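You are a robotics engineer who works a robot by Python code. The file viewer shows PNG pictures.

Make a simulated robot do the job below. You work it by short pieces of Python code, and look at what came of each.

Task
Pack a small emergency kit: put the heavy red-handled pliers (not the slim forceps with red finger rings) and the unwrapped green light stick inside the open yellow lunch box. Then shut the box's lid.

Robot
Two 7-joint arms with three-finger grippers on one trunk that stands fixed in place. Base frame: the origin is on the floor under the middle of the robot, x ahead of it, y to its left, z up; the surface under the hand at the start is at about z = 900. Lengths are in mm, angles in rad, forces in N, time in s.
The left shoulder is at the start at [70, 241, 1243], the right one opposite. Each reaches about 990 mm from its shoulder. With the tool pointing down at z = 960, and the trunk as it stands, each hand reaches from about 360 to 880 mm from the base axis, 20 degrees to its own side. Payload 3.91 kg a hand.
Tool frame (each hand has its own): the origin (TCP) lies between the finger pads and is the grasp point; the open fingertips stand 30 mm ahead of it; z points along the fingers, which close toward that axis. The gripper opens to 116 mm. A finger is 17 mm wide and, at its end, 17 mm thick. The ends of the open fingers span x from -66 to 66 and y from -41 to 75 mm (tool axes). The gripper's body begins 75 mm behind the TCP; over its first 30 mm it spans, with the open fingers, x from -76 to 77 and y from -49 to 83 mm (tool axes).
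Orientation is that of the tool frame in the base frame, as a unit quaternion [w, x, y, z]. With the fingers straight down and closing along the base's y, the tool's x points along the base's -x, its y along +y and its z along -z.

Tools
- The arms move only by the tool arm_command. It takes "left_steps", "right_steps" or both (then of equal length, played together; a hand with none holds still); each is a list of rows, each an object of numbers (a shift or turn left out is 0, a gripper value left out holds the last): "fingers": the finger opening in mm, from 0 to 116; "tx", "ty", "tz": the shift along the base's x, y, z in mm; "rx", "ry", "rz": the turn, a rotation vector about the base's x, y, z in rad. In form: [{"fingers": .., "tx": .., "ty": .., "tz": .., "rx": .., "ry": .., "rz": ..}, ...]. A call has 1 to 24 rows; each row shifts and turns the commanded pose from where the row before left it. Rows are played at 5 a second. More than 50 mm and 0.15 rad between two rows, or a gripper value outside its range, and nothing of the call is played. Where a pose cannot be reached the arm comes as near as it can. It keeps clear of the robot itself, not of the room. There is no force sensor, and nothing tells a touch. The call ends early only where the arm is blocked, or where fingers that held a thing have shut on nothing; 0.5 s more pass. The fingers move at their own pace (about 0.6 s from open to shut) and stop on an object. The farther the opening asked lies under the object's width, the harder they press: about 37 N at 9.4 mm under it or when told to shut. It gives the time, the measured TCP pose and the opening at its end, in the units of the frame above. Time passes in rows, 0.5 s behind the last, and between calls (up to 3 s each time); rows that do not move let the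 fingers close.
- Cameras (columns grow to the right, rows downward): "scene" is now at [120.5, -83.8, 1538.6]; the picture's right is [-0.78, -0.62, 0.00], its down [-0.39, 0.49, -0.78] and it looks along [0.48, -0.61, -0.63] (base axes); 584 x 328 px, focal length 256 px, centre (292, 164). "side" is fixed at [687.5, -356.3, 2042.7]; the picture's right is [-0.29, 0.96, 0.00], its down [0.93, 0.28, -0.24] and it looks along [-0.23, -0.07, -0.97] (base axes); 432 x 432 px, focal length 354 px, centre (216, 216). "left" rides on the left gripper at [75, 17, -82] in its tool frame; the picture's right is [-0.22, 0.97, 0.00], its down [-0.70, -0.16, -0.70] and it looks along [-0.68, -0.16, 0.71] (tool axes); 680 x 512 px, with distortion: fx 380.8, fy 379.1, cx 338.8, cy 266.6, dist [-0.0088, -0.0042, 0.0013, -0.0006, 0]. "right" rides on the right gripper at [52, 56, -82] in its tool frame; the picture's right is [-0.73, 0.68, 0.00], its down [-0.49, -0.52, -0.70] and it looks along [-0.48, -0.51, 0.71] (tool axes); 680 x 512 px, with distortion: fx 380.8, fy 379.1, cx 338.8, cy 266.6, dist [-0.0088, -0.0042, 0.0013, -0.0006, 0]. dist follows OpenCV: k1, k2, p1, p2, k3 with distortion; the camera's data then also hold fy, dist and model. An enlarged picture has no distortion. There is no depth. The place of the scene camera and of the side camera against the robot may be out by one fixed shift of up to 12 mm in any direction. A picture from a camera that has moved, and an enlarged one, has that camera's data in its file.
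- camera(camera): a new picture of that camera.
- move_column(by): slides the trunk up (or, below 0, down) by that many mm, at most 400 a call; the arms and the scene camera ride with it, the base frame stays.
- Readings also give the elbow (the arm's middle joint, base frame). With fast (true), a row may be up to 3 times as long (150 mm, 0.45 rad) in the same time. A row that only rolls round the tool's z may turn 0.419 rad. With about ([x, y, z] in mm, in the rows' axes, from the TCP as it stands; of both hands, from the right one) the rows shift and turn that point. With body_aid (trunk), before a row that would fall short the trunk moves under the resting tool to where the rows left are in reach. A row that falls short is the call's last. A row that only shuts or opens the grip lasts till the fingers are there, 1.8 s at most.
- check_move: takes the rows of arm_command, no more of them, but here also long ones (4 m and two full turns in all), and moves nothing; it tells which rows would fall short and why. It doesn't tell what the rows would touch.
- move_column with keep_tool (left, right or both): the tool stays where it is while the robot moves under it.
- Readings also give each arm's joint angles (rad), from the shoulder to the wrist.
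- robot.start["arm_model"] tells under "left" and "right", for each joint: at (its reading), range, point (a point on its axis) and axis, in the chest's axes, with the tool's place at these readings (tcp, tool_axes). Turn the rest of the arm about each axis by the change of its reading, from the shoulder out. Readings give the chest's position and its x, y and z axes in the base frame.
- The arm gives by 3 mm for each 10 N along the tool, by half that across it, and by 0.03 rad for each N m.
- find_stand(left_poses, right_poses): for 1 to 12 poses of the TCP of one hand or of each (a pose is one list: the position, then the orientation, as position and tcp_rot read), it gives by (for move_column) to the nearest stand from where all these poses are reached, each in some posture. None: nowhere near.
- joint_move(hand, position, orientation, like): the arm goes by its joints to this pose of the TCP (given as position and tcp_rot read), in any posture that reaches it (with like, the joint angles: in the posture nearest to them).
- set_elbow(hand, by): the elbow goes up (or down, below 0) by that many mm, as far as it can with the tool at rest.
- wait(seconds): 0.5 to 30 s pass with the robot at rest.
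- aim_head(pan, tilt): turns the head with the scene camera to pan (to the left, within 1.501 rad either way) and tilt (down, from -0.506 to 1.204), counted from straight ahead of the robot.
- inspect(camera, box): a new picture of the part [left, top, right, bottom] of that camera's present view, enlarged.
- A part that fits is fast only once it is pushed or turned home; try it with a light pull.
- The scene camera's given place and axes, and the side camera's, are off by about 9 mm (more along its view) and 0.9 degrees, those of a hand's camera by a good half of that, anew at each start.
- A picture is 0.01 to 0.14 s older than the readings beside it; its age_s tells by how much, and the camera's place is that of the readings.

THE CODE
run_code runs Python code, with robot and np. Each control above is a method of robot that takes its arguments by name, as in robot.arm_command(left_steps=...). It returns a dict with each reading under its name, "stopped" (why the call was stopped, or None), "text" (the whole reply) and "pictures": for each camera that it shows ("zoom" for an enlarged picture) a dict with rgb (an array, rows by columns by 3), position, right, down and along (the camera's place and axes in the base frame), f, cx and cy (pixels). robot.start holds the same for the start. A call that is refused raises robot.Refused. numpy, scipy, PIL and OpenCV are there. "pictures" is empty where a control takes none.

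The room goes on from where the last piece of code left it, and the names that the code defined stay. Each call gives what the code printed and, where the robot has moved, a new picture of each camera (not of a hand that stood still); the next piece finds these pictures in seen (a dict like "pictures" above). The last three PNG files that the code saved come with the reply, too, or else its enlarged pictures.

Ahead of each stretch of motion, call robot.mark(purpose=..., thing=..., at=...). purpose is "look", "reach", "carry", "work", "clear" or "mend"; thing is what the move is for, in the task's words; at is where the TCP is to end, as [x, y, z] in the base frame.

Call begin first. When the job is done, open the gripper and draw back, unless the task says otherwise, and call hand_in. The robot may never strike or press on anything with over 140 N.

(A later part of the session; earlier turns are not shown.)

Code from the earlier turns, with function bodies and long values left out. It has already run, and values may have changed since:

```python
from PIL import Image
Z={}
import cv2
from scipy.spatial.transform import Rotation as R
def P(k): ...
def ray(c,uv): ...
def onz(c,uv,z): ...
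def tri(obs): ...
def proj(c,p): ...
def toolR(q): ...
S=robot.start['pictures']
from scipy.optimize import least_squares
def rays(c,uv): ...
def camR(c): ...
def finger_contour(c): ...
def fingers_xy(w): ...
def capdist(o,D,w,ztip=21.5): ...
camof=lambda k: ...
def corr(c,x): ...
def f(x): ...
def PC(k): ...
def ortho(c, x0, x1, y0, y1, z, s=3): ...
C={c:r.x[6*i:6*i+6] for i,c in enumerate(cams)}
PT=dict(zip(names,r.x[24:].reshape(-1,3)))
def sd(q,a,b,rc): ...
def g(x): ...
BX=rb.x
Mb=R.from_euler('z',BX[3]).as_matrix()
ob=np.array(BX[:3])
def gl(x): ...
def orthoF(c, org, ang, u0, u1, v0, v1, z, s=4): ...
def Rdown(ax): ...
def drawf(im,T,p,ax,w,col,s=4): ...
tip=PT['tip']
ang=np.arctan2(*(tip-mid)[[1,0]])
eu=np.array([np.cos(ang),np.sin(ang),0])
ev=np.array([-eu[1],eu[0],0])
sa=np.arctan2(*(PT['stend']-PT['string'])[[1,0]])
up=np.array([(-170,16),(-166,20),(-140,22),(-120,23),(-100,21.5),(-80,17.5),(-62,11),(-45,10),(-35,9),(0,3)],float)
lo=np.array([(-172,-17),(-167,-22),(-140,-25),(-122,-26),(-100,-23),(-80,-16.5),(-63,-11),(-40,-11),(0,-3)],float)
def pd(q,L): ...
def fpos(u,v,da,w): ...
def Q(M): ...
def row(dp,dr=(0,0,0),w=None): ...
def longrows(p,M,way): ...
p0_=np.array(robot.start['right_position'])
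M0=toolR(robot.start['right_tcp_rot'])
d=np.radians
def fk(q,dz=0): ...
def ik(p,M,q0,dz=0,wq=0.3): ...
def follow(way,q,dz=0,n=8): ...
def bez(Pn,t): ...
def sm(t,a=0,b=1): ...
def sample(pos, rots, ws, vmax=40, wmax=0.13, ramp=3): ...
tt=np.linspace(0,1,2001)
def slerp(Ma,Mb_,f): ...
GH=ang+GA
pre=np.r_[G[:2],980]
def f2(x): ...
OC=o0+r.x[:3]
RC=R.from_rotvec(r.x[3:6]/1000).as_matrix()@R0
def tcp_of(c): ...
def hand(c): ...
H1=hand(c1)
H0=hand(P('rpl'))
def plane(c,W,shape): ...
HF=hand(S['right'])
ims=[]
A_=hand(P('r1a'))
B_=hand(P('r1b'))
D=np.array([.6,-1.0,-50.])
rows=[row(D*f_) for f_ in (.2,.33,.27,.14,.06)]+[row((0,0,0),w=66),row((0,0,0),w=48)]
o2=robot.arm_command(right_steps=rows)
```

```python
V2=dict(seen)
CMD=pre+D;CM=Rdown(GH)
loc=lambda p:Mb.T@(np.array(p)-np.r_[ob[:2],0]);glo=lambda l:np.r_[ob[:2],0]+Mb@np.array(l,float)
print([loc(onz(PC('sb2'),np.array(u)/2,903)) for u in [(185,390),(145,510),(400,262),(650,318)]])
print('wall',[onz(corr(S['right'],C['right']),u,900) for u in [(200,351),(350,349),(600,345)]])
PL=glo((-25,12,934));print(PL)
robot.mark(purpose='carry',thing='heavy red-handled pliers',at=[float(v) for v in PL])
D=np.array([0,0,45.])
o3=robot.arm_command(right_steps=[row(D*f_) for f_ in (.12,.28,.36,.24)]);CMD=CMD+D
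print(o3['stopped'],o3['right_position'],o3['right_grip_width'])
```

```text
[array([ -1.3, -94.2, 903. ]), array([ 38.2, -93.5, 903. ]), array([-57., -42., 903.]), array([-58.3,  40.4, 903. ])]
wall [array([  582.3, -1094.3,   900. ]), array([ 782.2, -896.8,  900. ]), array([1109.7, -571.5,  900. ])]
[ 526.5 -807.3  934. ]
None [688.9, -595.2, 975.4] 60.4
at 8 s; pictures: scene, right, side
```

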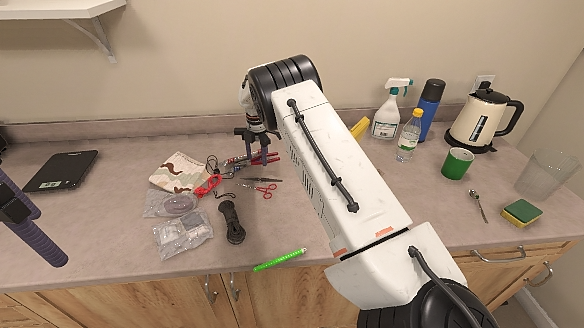

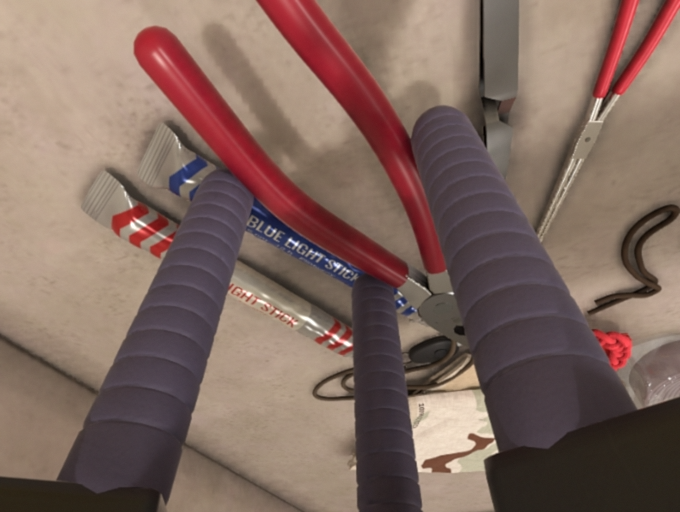

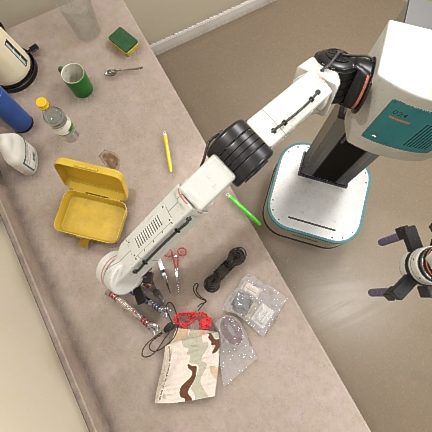

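```python
V3=dict(seen)
tl=lambda p:M0.T@(p-p0_)
for a,b in [((367,198),(222,161)),((355,242),(196,150)),((370,105),(297,183)),((215,280),(213,125))]:
    p,e=tri([(PC('sgr'),a),(PC('cgr'),b)]);print(tl(p),e)
def boxpts(lo_,hi_,n=5):
    g=np.stack(np.meshgrid(*[np.linspace(a,b,n) for a,b in zip(lo_,hi_)],indexing='ij'),-1).reshape(-1,3);return g
def gripper(w,fingers=True):
    r=w/2+8.5;out=[]
    for a in (90,210,330):
        M=R.from_euler('z',a,degrees=True).as_matrix()
        out+=[boxpts((r-16,-14,-102),(r+16,14,-75))@M.T,boxpts((30,-14,-130),(86,14,-102),6)@M.T]
        if fingers:
            out.append(np.array([[r+8.5*np.cos(t),8.5*np.sin(t),z] for t in np.linspace(0,6.28,9) for z in np.linspace(-75,27,14)])@M.T)
    out.append(np.array([[rr*np.cos(t),rr*np.sin(t),z] for t in np.linspace(0,6.28,25) for z,rr in [(-80,35),(-100,40),(-120,45),(-150,45),(-180,50),(-210,55)]]))
    out.append(boxpts((38,42,-120),(84,88,-70)));out.append(boxpts((-72,8,-175),(-30,52,-100)))
    return np.vstack(out)
def rrect(a,b,rc,n=200):
    L=[]
    for sx,sy,a0 in [(1,1,0),(-1,1,90),(-1,-1,180),(1,-1,270)]:
        for t in np.radians(np.linspace(a0,a0+90,12)):L.append([sx*(a-rc)+rc*np.cos(t),sy*(b-rc)+rc*np.sin(t)])
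    L=np.array(L+L[:1]);s=np.r_[0,np.cumsum(np.linalg.norm(np.diff(L,axis=0),axis=1))];q=np.linspace(0,s[-1],n)
    return np.c_[np.interp(q,s,L[:,0]),np.interp(q,s,L[:,1])]
RIM=rrect(*BX[4:7]);HX,HZ=-71.3,945.5
def lidW(rho,y,t,th): 
    return np.c_[HX+rho*np.cos(th)-t*np.sin(th),y,HZ+rho*np.sin(th)+t*np.cos(th)]@Mb.T+np.r_[ob[:2],0]
def lidpts(th): return np.vstack([lidW(RIM[:,0]-HX,RIM[:,1],t,th) for t in (0,8,16,24,30)])
from scipy.spatial import cKDTree
LT=cKDTree(lidpts(d(105)))
def clear(pos,rots,ws,tree=LT,step=50):
    return np.array([tree.query(rots[i].apply(gripper(ws[i] if np.ndim(ws) else ws))+pos[i])[0].min() for i in range(0,len(pos),step)])
BH=np.pi/2+BX[3]
above=PL+[0,0,62]
pos=bez([CMD,CMD+[-10,-25,35],[635,-790,1025],above+[25,0,25],above],tt)
rots=slerp(CM,Rdown(BH),tt)
rows,idx=sample(pos,rots,None,wmax=.145,ramp=3)
print(len(rows),clear(pos,rots,60,step=100));print(clear(np.array([PL]),R.from_matrix([Rdown(BH)]),75))
[print({k:round(v,2) for k,v in r_.items()}) for r_ in rows]
print(robot.check_move(right_steps=rows+[row((0,0,-62))])['text'])
```

```text
[  11.8   78.6 -104.6] [0.6, 0.6]
[  -9.8   79.2 -105.5] [0.0, 0.0]
[ 59.2  65.3 -99.1] [0.7, 0.7]
[-41.1  22.5 -94.5] [0.3, 0.3]
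22 [144.3 143.8 143.1 142.1 140.6 136.6 130.2 123.4 117.3 112.2 101.9  90.6
  80.7  70.2  60.1  51.7  44.8  39.3  35.2  32.5  29.2]
[15.5]
{'tx': -0.74, 'ty': -1.94, 'tz': 2.35, 'rx': 0.0, 'ry': 0.0, 'rz': -0.05}
{'tx': -1.81, 'ty': -5.15, 'tz': 4.42, 'rx': 0.0, 'ry': 0.0, 'rz': -0.09}
{'tx': -3.57, 'ty': -10.49, 'tz': 6.1, 'rx': 0.0, 'ry': 0.0, 'rz': -0.14}
{'tx': -4.6, 'ty': -13.14, 'tz': 5.5, 'rx': 0.0, 'ry': 0.0, 'rz': -0.14}
{'tx': -5.61, 'ty': -15.08, 'tz': 4.91, 'rx': 0.0, 'ry': 0.0, 'rz': -0.14}
{'tx': -6.5, 'ty': -16.19, 'tz': 4.28, 'rx': 0.0, 'ry': 0.0, 'rz': -0.14}
{'tx': -7.47, 'ty': -17.04, 'tz': 3.73, 'rx': 0.0, 'ry': 0.0, 'rz': -0.14}
{'tx': -8.22, 'ty': -17.03, 'tz': 3.11, 'rx': 0.0, 'ry': 0.0, 'rz': -0.14}
{'tx': -8.96, 'ty': -16.74, 'tz': 2.54, 'rx': 0.0, 'ry': 0.0, 'rz': -0.14}
{'tx': -9.61, 'ty': -16.06, 'tz': 1.96, 'rx': 0.0, 'ry': 0.0, 'rz': -0.14}
{'tx': -10.24, 'ty': -15.19, 'tz': 1.39, 'rx': 0.0, 'ry': 0.0, 'rz': -0.14}
{'tx': -10.54, 'ty': -13.75, 'tz': 0.79, 'rx': 0.0, 'ry': 0.0, 'rz': -0.14}
{'tx': -10.91, 'ty': -12.38, 'tz': 0.21, 'rx': 0.0, 'ry': 0.0, 'rz': -0.14}
{'tx': -11.01, 'ty': -10.72, 'tz': -0.39, 'rx': 0.0, 'ry': 0.0, 'rz': -0.14}
{'tx': -10.93, 'ty': -8.97, 'tz': -0.99, 'rx': 0.0, 'ry': 0.0, 'rz': -0.14}
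{'tx': -10.77, 'ty': -7.27, 'tz': -1.61, 'rx': 0.0, 'ry': 0.0, 'rz': -0.14}
{'tx': -10.18, 'ty': -5.47, 'tz': -2.2, 'rx': 0.0, 'ry': 0.0, 'rz': -0.14}
{'tx': -9.57, 'ty': -3.9, 'tz': -2.84, 'rx': 0.0, 'ry': 0.0, 'rz': -0.14}
{'tx': -8.61, 'ty': -2.44, 'tz': -3.47, 'rx': 0.0, 'ry': 0.0, 'rz': -0.14}
{'tx': -7.32, 'ty': -1.22, 'tz': -4.06, 'rx': 0.0, 'ry': 0.0, 'rz': -0.14}
{'tx': -4.1, 'ty': -0.3, 'tz': -3.07, 'rx': 0.0, 'ry': 0.0, 'rz': -0.09}
{'tx': -1.8, 'ty': -0.03, 'tz': -1.66, 'rx': 0.0, 'ry': 0.0, 'rz': -0.05}
every row is in reach
at 8 s; pictures: scene, side
```

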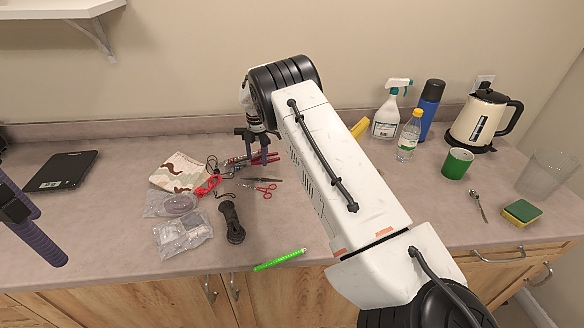

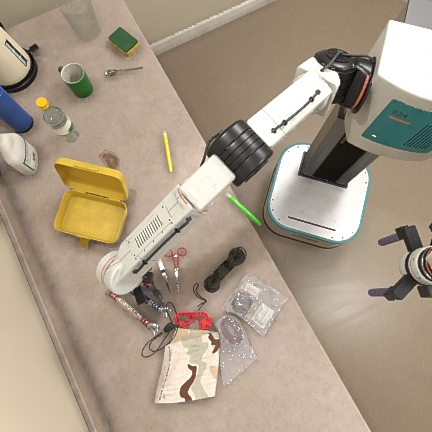

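```python
def gripper(w,fingers=True):
    r=w/2+8.5;out=[]
    for a in (90,210,330):
        M=R.from_euler('z',a,degrees=True).as_matrix()
        out+=[boxpts((r-16,-12,-90),(r+16,12,-73))@M.T,boxpts((30,-12,-106),(82,12,-84),6)@M.T]
        if fingers:
            out.append(np.array([[r+8.5*np.cos(t),8.5*np.sin(t),z] for t in np.linspace(0,6.28,9) for z in np.linspace(-75,27,14)])@M.T)
    out.append(np.array([[rr*np.cos(t),rr*np.sin(t),z] for t in np.linspace(0,6.28,25) for z,rr in [(-55,28),(-80,35),(-100,42),(-120,45),(-150,45),(-180,50),(-210,55)]]))
    out.append(boxpts((38,42,-120),(82,86,-72)));out.append(boxpts((-66,2,-120),(-25,48,-60)))
    return np.vstack(out)
cl=clear(pos,rots,60,step=100);cl2=clear(np.array([PL]),R.from_matrix([Rdown(BH)]),75);print(cl.min(),cl2)
assert cl.min()>15 and cl2[0]>10
o4=robot.arm_command(right_steps=rows);CMD=above.copy();CM=Rdown(BH)
print(o4['text'],CMD,Q(CM))
```

```text
28.990141788644276 [15.5]
t: 12.8
left_position: [514.5, -6.5, 1267.8]
left_tcp_rot: [0.0, 0.0, 1.0, 0.001]
left_grip_width: 116.1
left_joint angles: [2.353, 0.365, 1.26, 1.655, 1.695, 1.864, -2.574]
left_elbow: [331.5, 345.0, 1484.9]
right_position: [525.3, -805.6, 995.5]
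right_tcp_rot: [-0.001, 0.688, 0.726, 0.0]
right_grip_width: 60.4
right_joint angles: [2.023, 0.641, -0.787, 0.84, 0.909, -1.398, 0.826]
right_elbow: [337.2, -481.6, 1342.4]
right joints allow a turn about the tool's z of: [2.094, -4.363]
trunk travel left (down, up): [-780.0, 60.0]
chest position: [4.3, -3.1, 1243.7]
chest axes: [[1.0, 0.0, -0.0041], [0.0, 1.0, 0.0024], [0.0041, -0.0024, 1.0]]
head pan, tilt: [-0.899, 0.677] [ 526.5 -807.3  996. ] [0.0, 0.6890305403372954, 0.7247323053945468, 0.0]
at 13 s; pictures: scene, right, side
```

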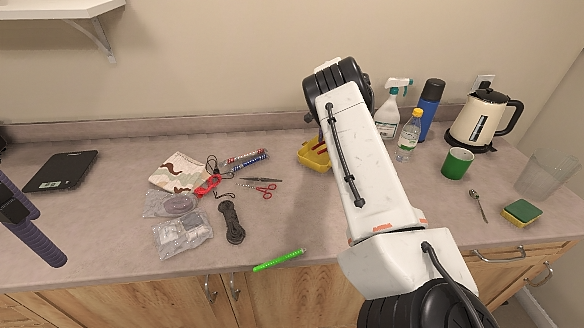

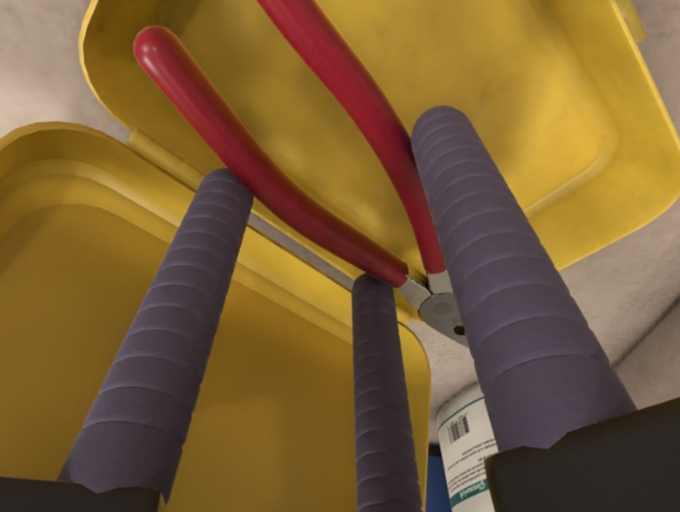

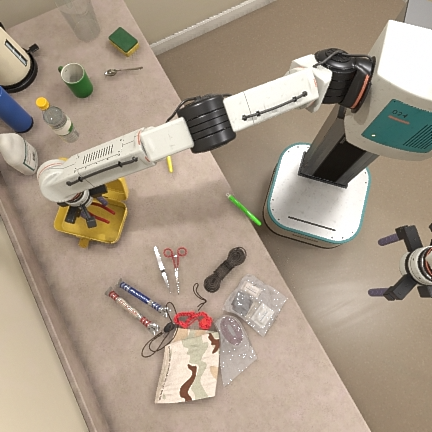

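```python
V4=dict(seen);H4=hand(seen['right']);pc,Rc=tcp_of(seen['right']);print(pc,loc(pc))
pg,Rg=tcp_of(V2['right'])
PLI=np.array([Rg.T@(np.r_[(tip+u*eu+v*ev)[:2],907]-pg) for u,v in list(up)+list(lo[::-1])])
def poly(im,c,W,col,closed=True):
    q=np.array(W)-c['position'];ok=(q@c['along'])>.55*np.linalg.norm(q,axis=1)
    uv=proj(c,W)
    for i in range(len(W)-(0 if closed else 1)):
        j=(i+1)%len(W)
        if ok[i] and ok[j]:cv2.line(im,tuple(np.round(uv[i]).astype(int)),tuple(np.round(uv[j]).astype(int)),col,1,cv2.LINE_AA)
ring=lambda L,z:np.array([glo((x,y,z)) for x,y in L])
im=H4['rgb'].copy()
poly(im,H4,ring(RIM,944),(255,0,0));poly(im,H4,ring(rrect(58,94,16),902.5),(0,0,255));poly(im,H4,lidW(RIM[:,0]-HX,RIM[:,1],0,d(105)),(255,0,255))
poly(im,H4,PLI@Rc.T+pc,(255,255,255));poly(im,H4,PLI@Rc.T+pc-[0,0,63],(0,255,0))
Image.fromarray(im).save('g.png')
print(np.array([loc(p) for p in PLI@Rc.T+pc]).T)
a,T=orthoF(H4,ob,BX[3],-110,100,-130,130,944,s=3);Image.fromarray(a).save('a.png')
```

```text
[ 525.  -806.4  996.8] [-26.4  12.9 996.8]
[[ 12.9  16.   12.8   9.8   4.4  -3.5 -13.4 -17.8 -20.7 -33.5 -39.4 -39.3
  -34.8 -36.8 -39.2 -37.8 -33.3 -25.  -19.1]
 [ 79.2  74.4  48.6  28.8   9.4  -9.4 -25.7 -42.2 -51.8 -84.9 -83.7 -42.9
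  -20.4  -2.6  18.2  40.4  57.9  83.7  87.6]
 [972.8 972.8 972.8 972.9 972.9 973.  973.  973.  973.1 973.1 973.1 973.1
  973.  973.  972.9 972.9 972.9 972.8 972.8]]
at 13 s; pictures: g.png, a.png
```

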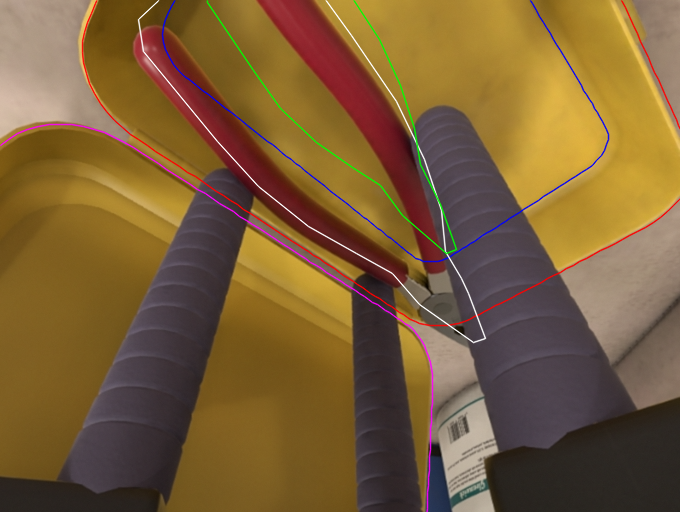

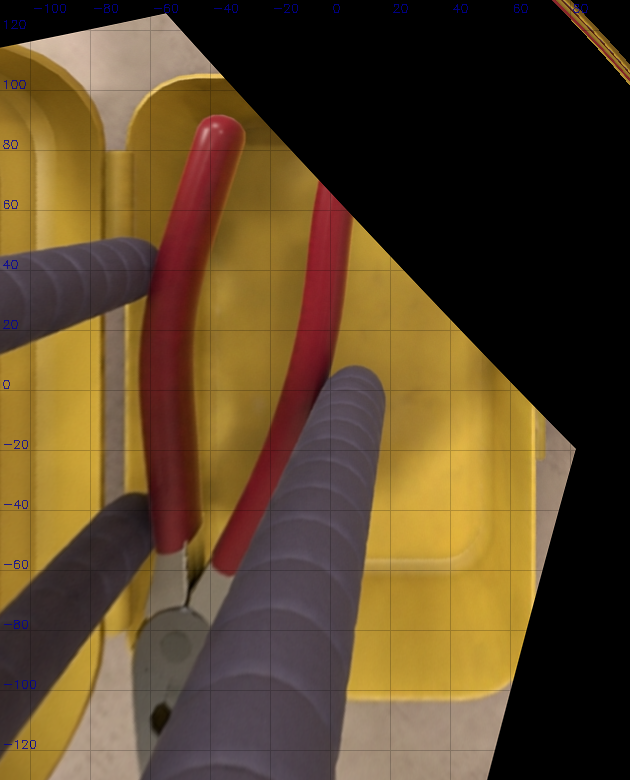

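```python
D=np.array([1.,0,-62.5])
o5=robot.arm_command(right_steps=[row(D*f_) for f_ in (.14,.26,.27,.19,.1,.04)]);CMD=CMD+D
print(o5['stopped'],o5['right_position'],o5['right_grip_width'],CMD)
if o5['stopped'] is None and o5['right_position'][2]<938:
    robot.mark(purpose='clear',thing='heavy red-handled pliers',at=[float(CMD[0]),float(CMD[1]),1000.])
    o5=robot.arm_command(right_steps=[row((0,0,0),w=71)]);print(o5['stopped'],o5['right_position'],o5['right_grip_width'])
```

```text
None [526.1, -805.7, 934.1] 60.4 [ 527.5 -807.3  933.5]
None [526.0, -805.8, 934.0] 70.3
at 15 s; pictures: scene, right, side
```

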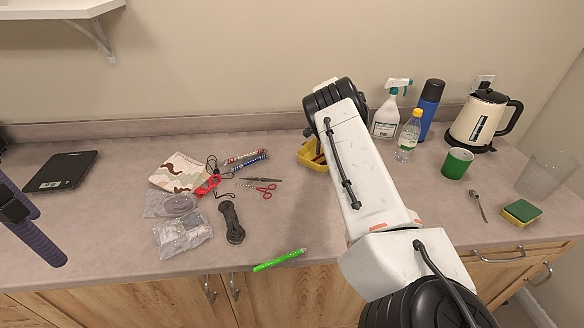

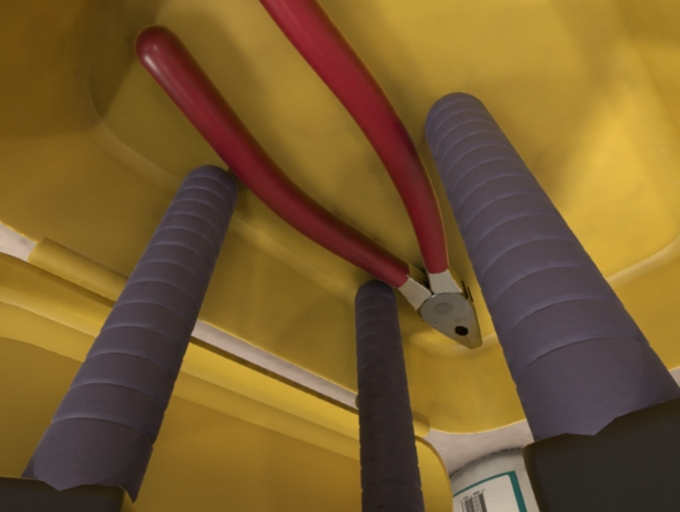

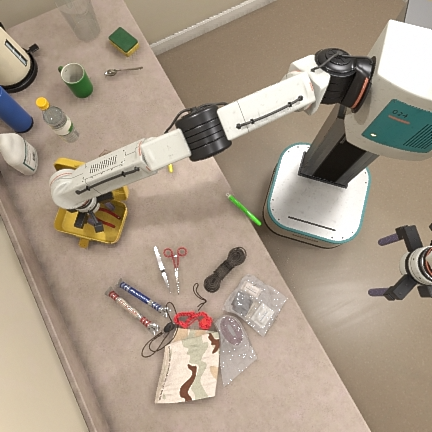

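```python
V5=dict(seen)
su=np.array([np.cos(sa),np.sin(sa),0]);sv=np.array([-su[1],su[0],0])
SG=PT['string']+70*su+4.5*sv;SG[2]=931.5
spre=SG+[0,0,50]
a0=CMD+[0,0,35]
seg1=CMD+np.outer(np.linspace(0,1,150,endpoint=False),a0-CMD)
seg2=bez([a0,a0+[0,0,70],[610,-770,1030],[500,-500,1040],spre+[5,-10,75],spre],np.linspace(0,1,1851))
pos=np.vstack([seg1,seg2]);rots=slerp(CM,Rdown(sa),sm(tt,.35,.85));ws=71+(54-71)*sm(tt,.4,.7)
rows,idx=sample(pos,rots,ws,vmax=44,ramp=3)
for r_ in rows:
    if r_['fingers']<58:r_['fingers']=54
    if r_['fingers']>67.5:r_['fingers']=71
cl=clear(pos,rots,ws,step=40);print(len(rows),cl[:25]);print(pos[idx])
ck=robot.check_move(right_steps=rows+[row((0,0,-50))])['text'];print(ck)
assert cl.min()>12 and 'every row' in ck
robot.mark(purpose='reach',thing='unwrapped green light stick',at=[float(v) for v in SG])
o6=robot.arm_command(right_steps=rows);CMD=spre.copy();CM=Rdown(sa)
print(o6['text'],CMD,Q(CM))
```

```text
16 [17.6 17.5 17.6 17.8 17.9 18.4 21.5 25.9 30.7 35.5 40.1 44.4 48.1 50.2
 49.  48.4 48.5 49.9 51.9 55.5 59.4 53.  47.3 43.2 43.8]
[[ 527.5 -807.3  933.5]
 [ 527.5 -807.3  947.5]
 [ 527.8 -807.1  975.4]
 [ 539.5 -789.5 1009.4]
 [ 545.  -750.6 1023. ]
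 [ 541.4 -709.5 1029. ]
 [ 533.  -669.1 1032.5]
 [ 521.4 -629.6 1034.6]
 [ 507.6 -591.6 1036. ]
 [ 492.  -554.2 1036.5]
 [ 474.6 -517.3 1036.3]
 [ 455.7 -481.  1035. ]
 [ 435.2 -445.3 1032. ]
 [ 413.2 -410.3 1026. ]
 [ 390.5 -377.5 1012.9]
 [ 378.3 -361.1  994.6]
 [ 375.7 -357.4  981.5]]
every row is in reach
t: 19.6
left_position: [515.5, -5.9, 1268.0]
left_tcp_rot: [0.0, 0.0, 1.0, 0.001]
left_grip_width: 116.1
left_joint angles: [2.351, 0.36, 1.26, 1.649, 1.695, 1.864, -2.574]
left_elbow: [329.3, 341.5, 1486.8]
right_position: [376.2, -357.1, 981.0]
right_tcp_rot: [0.001, 0.852, 0.523, 0.001]
right_grip_width: 53.3
right_joint angles: [2.62, -0.204, -0.459, 2.435, 1.103, -0.559, 0.958]
right_elbow: [279.0, -177.5, 1545.4]
right joints allow a turn about the tool's z of: [0.349, -5.934]
trunk travel left (down, up): [-780.0, 60.0]
chest position: [5.2, -0.4, 1243.2]
chest axes: [[1.0, 0.0, -0.0036], [0.0, 1.0, 0.0004], [0.0036, -0.0004, 1.0]]
head pan, tilt: [-0.899, 0.677] [ 375.7 -357.4  981.5] [0.0, 0.8522076692948171, 0.5232036777346809, 0.0]
at 20 s; pictures: scene, right, side
```

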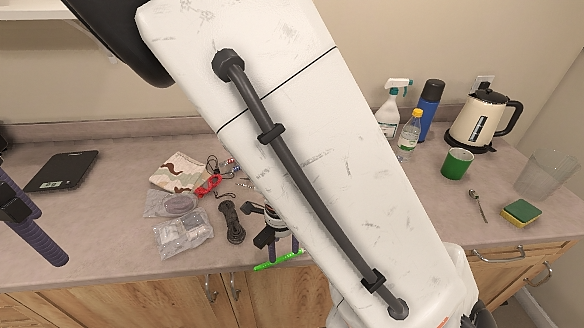

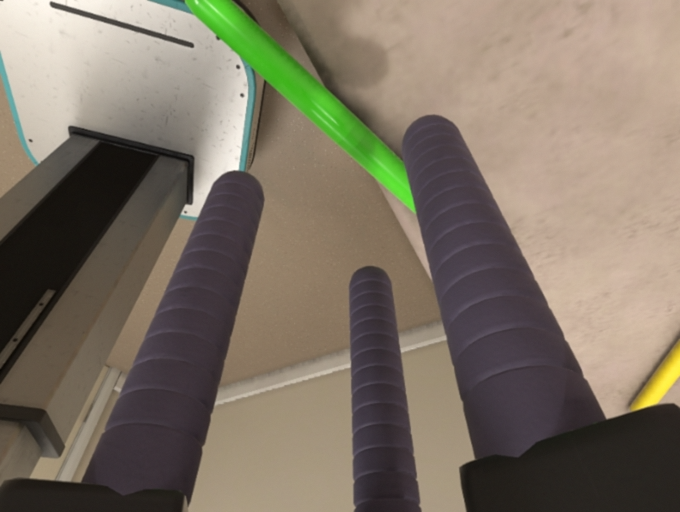

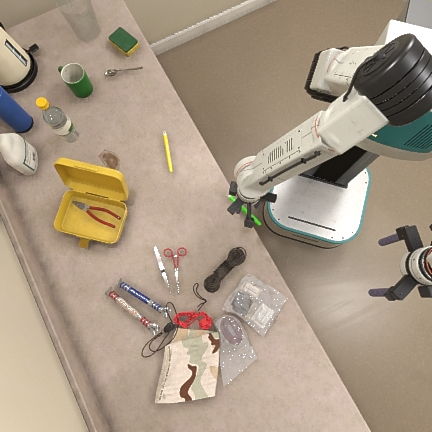

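```python
V6=dict(seen);H6=hand(seen['right']);pc,Rc=tcp_of(seen['right']);print(pc)
a,T=orthoF(H6,PT['string'],sa,-30,180,-50,50,907.4);drawf(a,T,pc,sa,53.5,(0,255,255));drawf(a,T,pc,sa,25,(255,0,0))
Image.fromarray(a).save('a.png')
Z['sb3']=robot.inspect(camera='side',box=[50,175,132,257])
b,T=orthoF(PC('sb3'),ob,BX[3],-110,110,-130,130,909.5,s=3);Image.fromarray(b).save('b.png')
```

```text
[ 375.7 -356.3  983.2]
at 20 s; pictures: a.png, b.png
```

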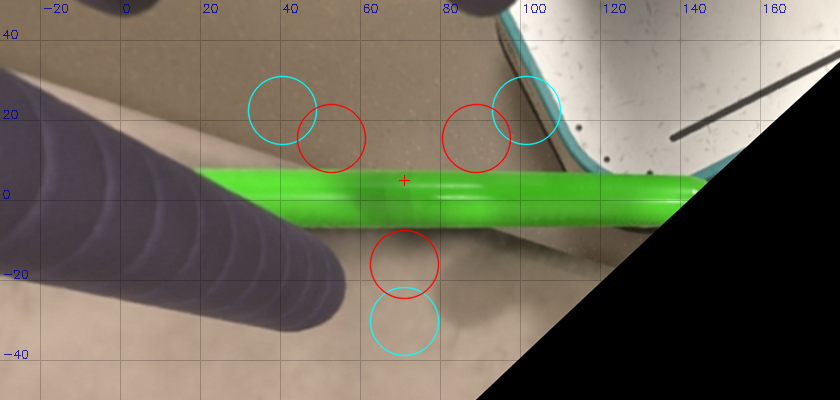

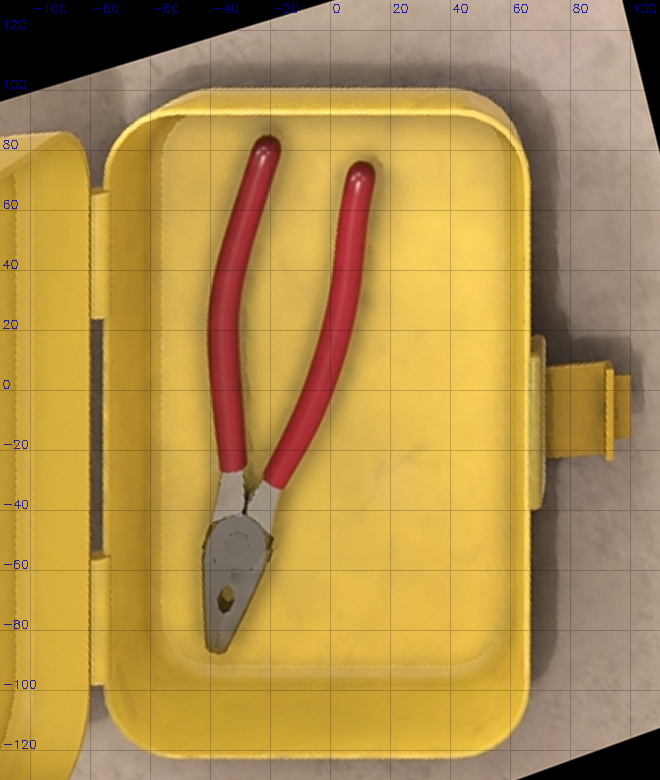

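```python
D=np.array([0,0,-50.])
rows=[row(D*f_) for f_ in (.2,.33,.27,.14,.06)]+[row((0,0,0),w=32),row((0,0,0),w=14)]
o7=robot.arm_command(right_steps=rows);CMD=CMD+D;print(o7['stopped'],o7['right_position'],o7['right_grip_width'],o7['right_joint angles'])
```

```text
None [374.8, -355.3, 931.8] 19.1 [2.508, -0.077, -0.396, 2.41, 1.192, -0.377, 0.775]
at 22 s; pictures: scene, right, side
```

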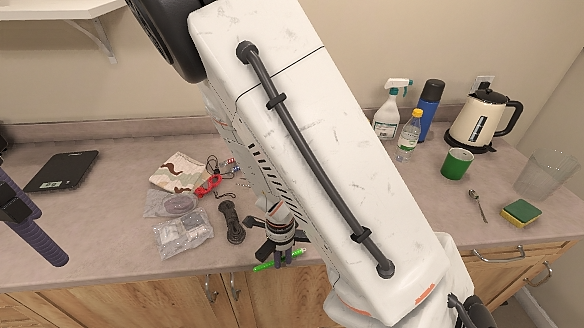

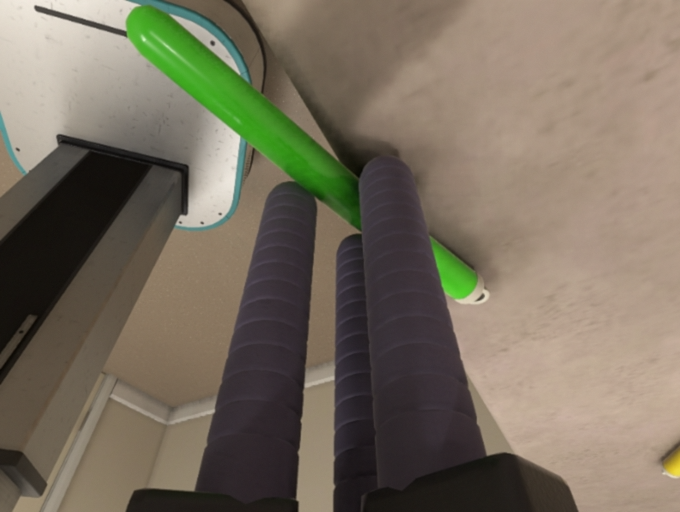

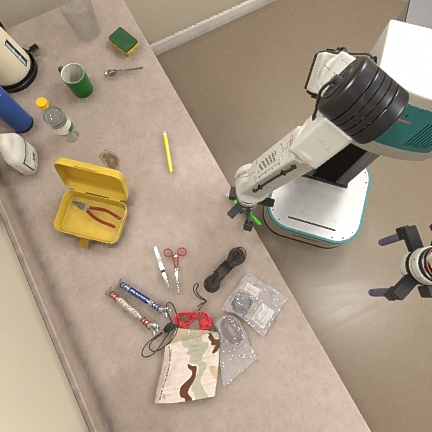

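```python
V7=dict(seen);c7=seen['right'];H7=hand(c7);pc,Rc=tcp_of(c7);print(pc)
uv=finger_contour(c7);dd=rays(c7,uv)@RC.T
r=least_squares(lambda x:capdist(OC,dd,x[0])-8.32,[20],loss='cauchy',f_scale=.2);print('w',r.x,np.median(abs(r.fun)))
ims=[]
for z in (907.4,903):
    a,T=orthoF(H7,PT['string'],sa,-30,180,-40,40,z);drawf(a,T,pc,sa,r.x[0],(255,0,0));ims.append(a)
Image.fromarray(np.vstack(ims)).save('a.png')
Z['r7']=robot.inspect(camera='right',box=[250,130,450,280]);Z['c7']=robot.inspect(camera='scene',box=[230,230,330,286])
Image.fromarray(P('r7')['rgb']).save('b.png');Image.fromarray(P('c7')['rgb']).save('c.png')
print(robot.camera(camera='right')['text'])
```

```text
[ 374.8 -355.8  933.1]
w [19.2] 0.08057946490350432
taken
at 22 s; pictures: a.png, b.png, c.png
```

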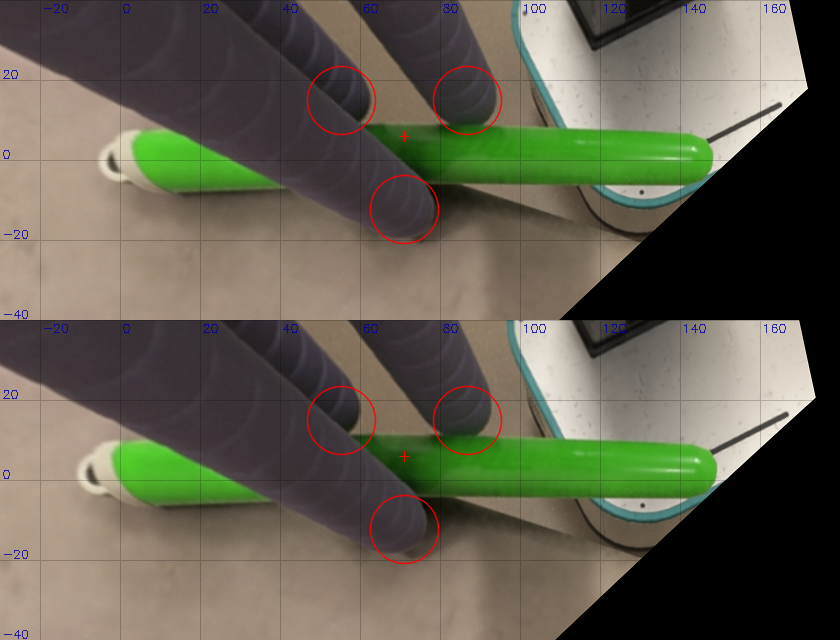

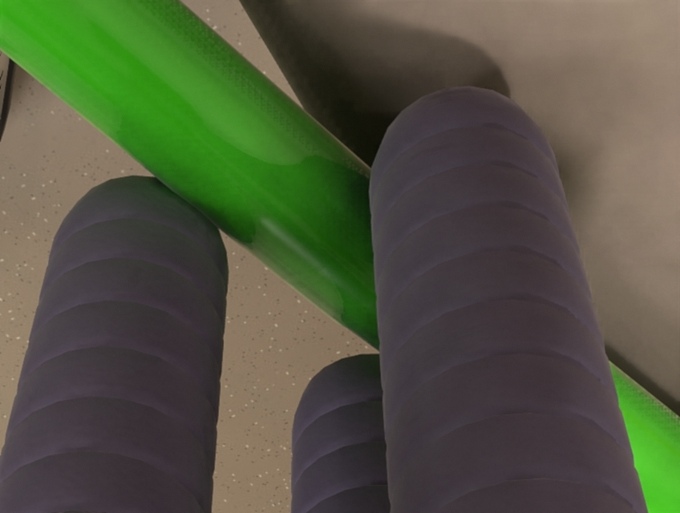

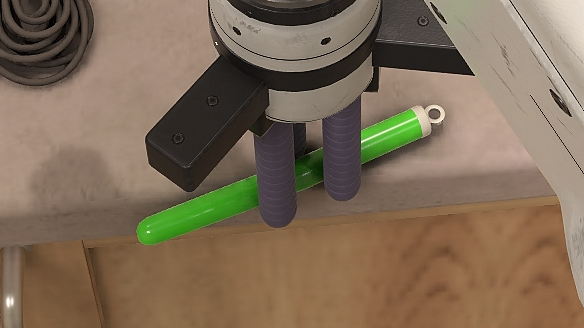

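```python
LEAN=d(14)
MS=R.from_rotvec(-LEAN*Mb[:,1]).as_matrix()@Rdown(BH);print(np.round(MS,2).tolist())
SP=glo((24,-1,935.5));sab=SP+[0,0,62]
m1=np.array([432.,-440.,978.]);MM=Rdown(sa+d(3))
pos=bez([CMD,CMD+[0,0,14],CMD+[15,-20,22],m1],tt);rots=slerp(CM,MM,tt**3)
rows,idx=sample(pos,rots,None,vmax=34,ramp=3);print(pos[idx])
ck=robot.check_move(right_steps=rows+longrows(m1,MM,[(sab,MS),(SP,MS)]))['text'];print(ck)
assert 'every row' in ck
robot.mark(purpose='carry',thing='unwrapped green light stick',at=[float(v) for v in SP])
o8=robot.arm_command(right_steps=rows);CMD=m1.copy();CM=MM
print(o8['stopped'],o8['right_position'],o8['right_grip_width'])
```

```text
[[-0.05, 0.97, 0.24], [1.0, 0.05, 0.01], [-0.0, 0.24, -0.97]]
[[ 375.7 -357.4  931.5]
 [ 377.9 -360.4  939.9]
 [ 387.1 -373.4  949.9]
 [ 402.1 -395.2  960.1]
 [ 417.1 -417.5  969.2]
 [ 427.1 -432.5  975.1]
 [ 432.  -440.   978. ]]
every row is in reach
None [430.9, -437.9, 978.1] 18.5
at 24 s; pictures: scene, right, side
```

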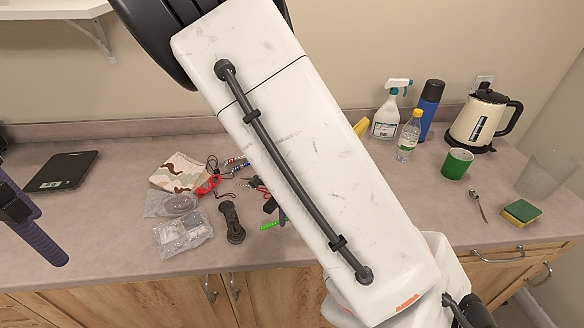

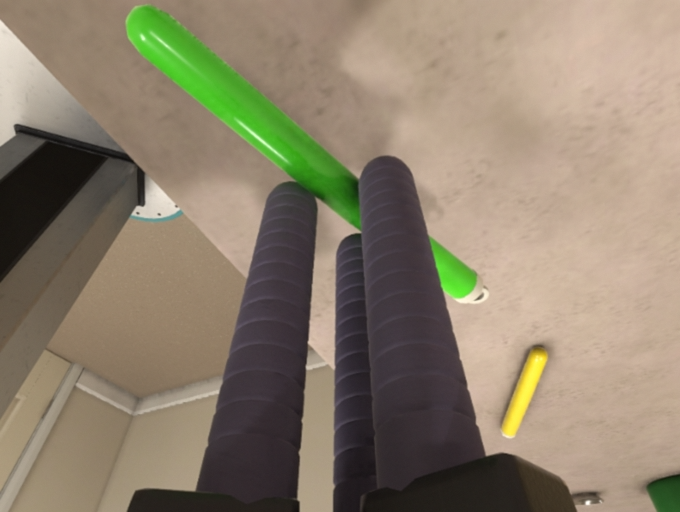

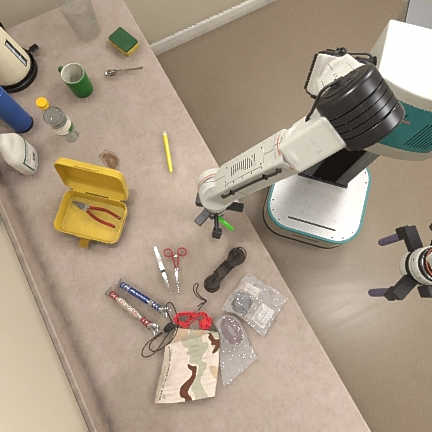

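```python
V8=dict(seen)
e0=SP+[0,0,40]
seg1=bez([CMD,CMD+[50,-80,28],[585,-700,1015],SP+[0,3,85],e0+[0,0,35],e0],np.linspace(0,1,1800,endpoint=False))
seg2=e0+np.outer(np.linspace(0,1,201),SP-e0)
pos=np.vstack([seg1,seg2]);rots=slerp(CM,MS,sm(tt,0,.62))
# slower over the box
def sample2(pos,rots,ws,vm,wmax=.13,ramp=3):
    ds=np.linalg.norm(np.diff(pos,axis=0),axis=1)/vm[1:];da=(rots[1:]*rots[:-1].inv()).magnitude()/wmax
    s=np.r_[0,np.cumsum((ds**4+da**4)**.25)];L=s[-1];n=1
    while True:
        v=np.minimum(1,np.minimum(np.arange(1,n+1),np.arange(n,0,-1))/(ramp+.0))
        if v.sum()>=L:break
        n+=1
    idx=np.r_[0,np.round(np.interp(np.cumsum(v)/v.sum()*L,s,np.arange(len(s)))).astype(int)];idx[-1]=len(s)-1
    return [row(pos[b]-pos[a],(rots[b]*rots[a].inv()).as_rotvec(),None if ws is None else ws[b]) for a,b in zip(idx[:-1],idx[1:])],idx
rows,idx=sample2(pos,rots,None,42-24*sm(tt,.35,.7))
cl=clear(pos,rots,19,step=40);print(len(rows),cl.min());print(np.array([loc(p) for p in pos[idx]]))
ck=robot.check_move(right_steps=rows)['text'];print(ck)
assert cl.min()>15 and 'every row' in ck
o9=robot.arm_command(right_steps=rows);CMD=SP.copy();CM=MS
print(o9['stopped'],o9['right_position'],loc(o9['right_position']),o9['right_grip_width'],o9['right_tcp_rot'],Q(MS),o9['right_joint angles'])
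```

```text
17 30.50702004943099
[[-100.8  383.6  978. ]
 [ -94.4  371.9  981.6]
 [ -81.5  347.6  987.5]
 [ -63.2  310.6  994.2]
 [ -46.3  273.3  999.4]
 [ -30.6  235.2 1003.6]
 [ -16.4  196.8 1007.1]
 [  -3.8  158.1 1009.8]
 [   6.8  119.7 1011.6]
 [  15.    83.5 1012.3]
 [  20.3   52.8 1011.5]
 [  23.2   28.7 1008.8]
 [  24.2   10.5 1003.1]
 [  24.1   -0.   989.2]
 [  24.    -1.   971.3]
 [  24.    -1.   953.5]
 [  24.    -1.   941.5]
 [  24.    -1.   935.5]]
every row is in reach
None [577.1, -818.1, 935.7] [ 25.   -1.4 935.7] 18.4 [0.084, 0.683, 0.721, 0.088] [0.08397169953700018, 0.6838946111751232, 0.7193302606895007, 0.08832265020293222] [1.895, 0.782, -0.522, 0.7, 0.894, -1.197, 0.712]
at 28 s; pictures: scene, right, side
```

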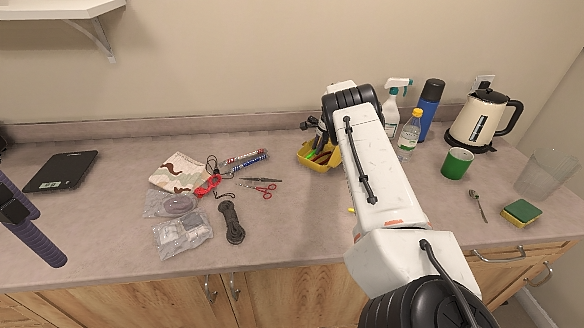

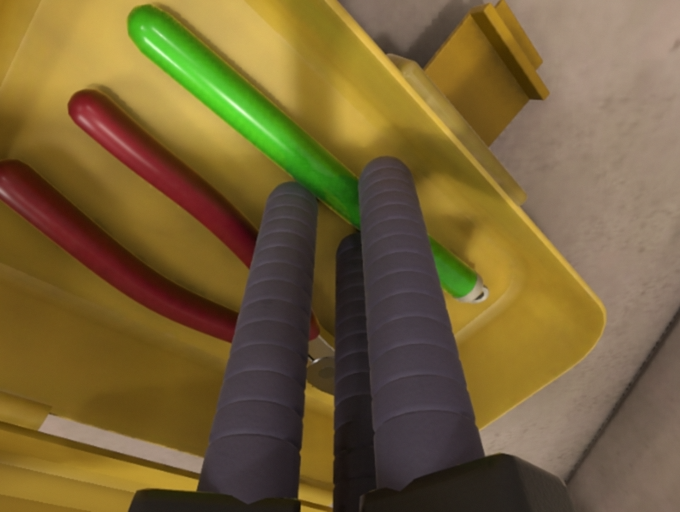

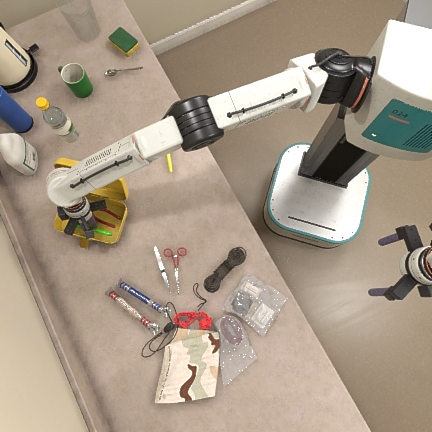

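```python
V9=dict(seen)
robot.mark(purpose='clear',thing='unwrapped green light stick',at=[float(v) for v in SP-65*MS[:,2]])
o10=robot.arm_command(right_steps=[row((0,0,0),w=31)]);print(o10['stopped'],o10['right_position'],o10['right_grip_width'])
for nm,k in [('a','rbox'),('b','cbox'),('c','sb1')]:
    c=dict(PC(k));c['rgb']=cv2.resize(c['rgb'],None,fx=2,fy=2,interpolation=cv2.INTER_CUBIC);c['f']*=2;c['cx']=c['cx']*2+.5;c['cy']=c['cy']*2+.5
    im=c['rgb'].copy()
    for t,ins,col in [(0,0,(255,0,0)),(24,1,(0,0,255)),(31,11,(0,160,0))]:
        L=rrect(BX[4]-ins,BX[5]-ins,BX[6]-ins*.5);poly(im,c,lidW(L[:,0]-HX,L[:,1],t,d(105)),col)
    Image.fromarray(im).save(nm+'.png')
```

```text
None [578.3, -816.7, 935.8] 30.6
at 29 s; pictures: scene, right, side, a.png, b.png, c.png
```

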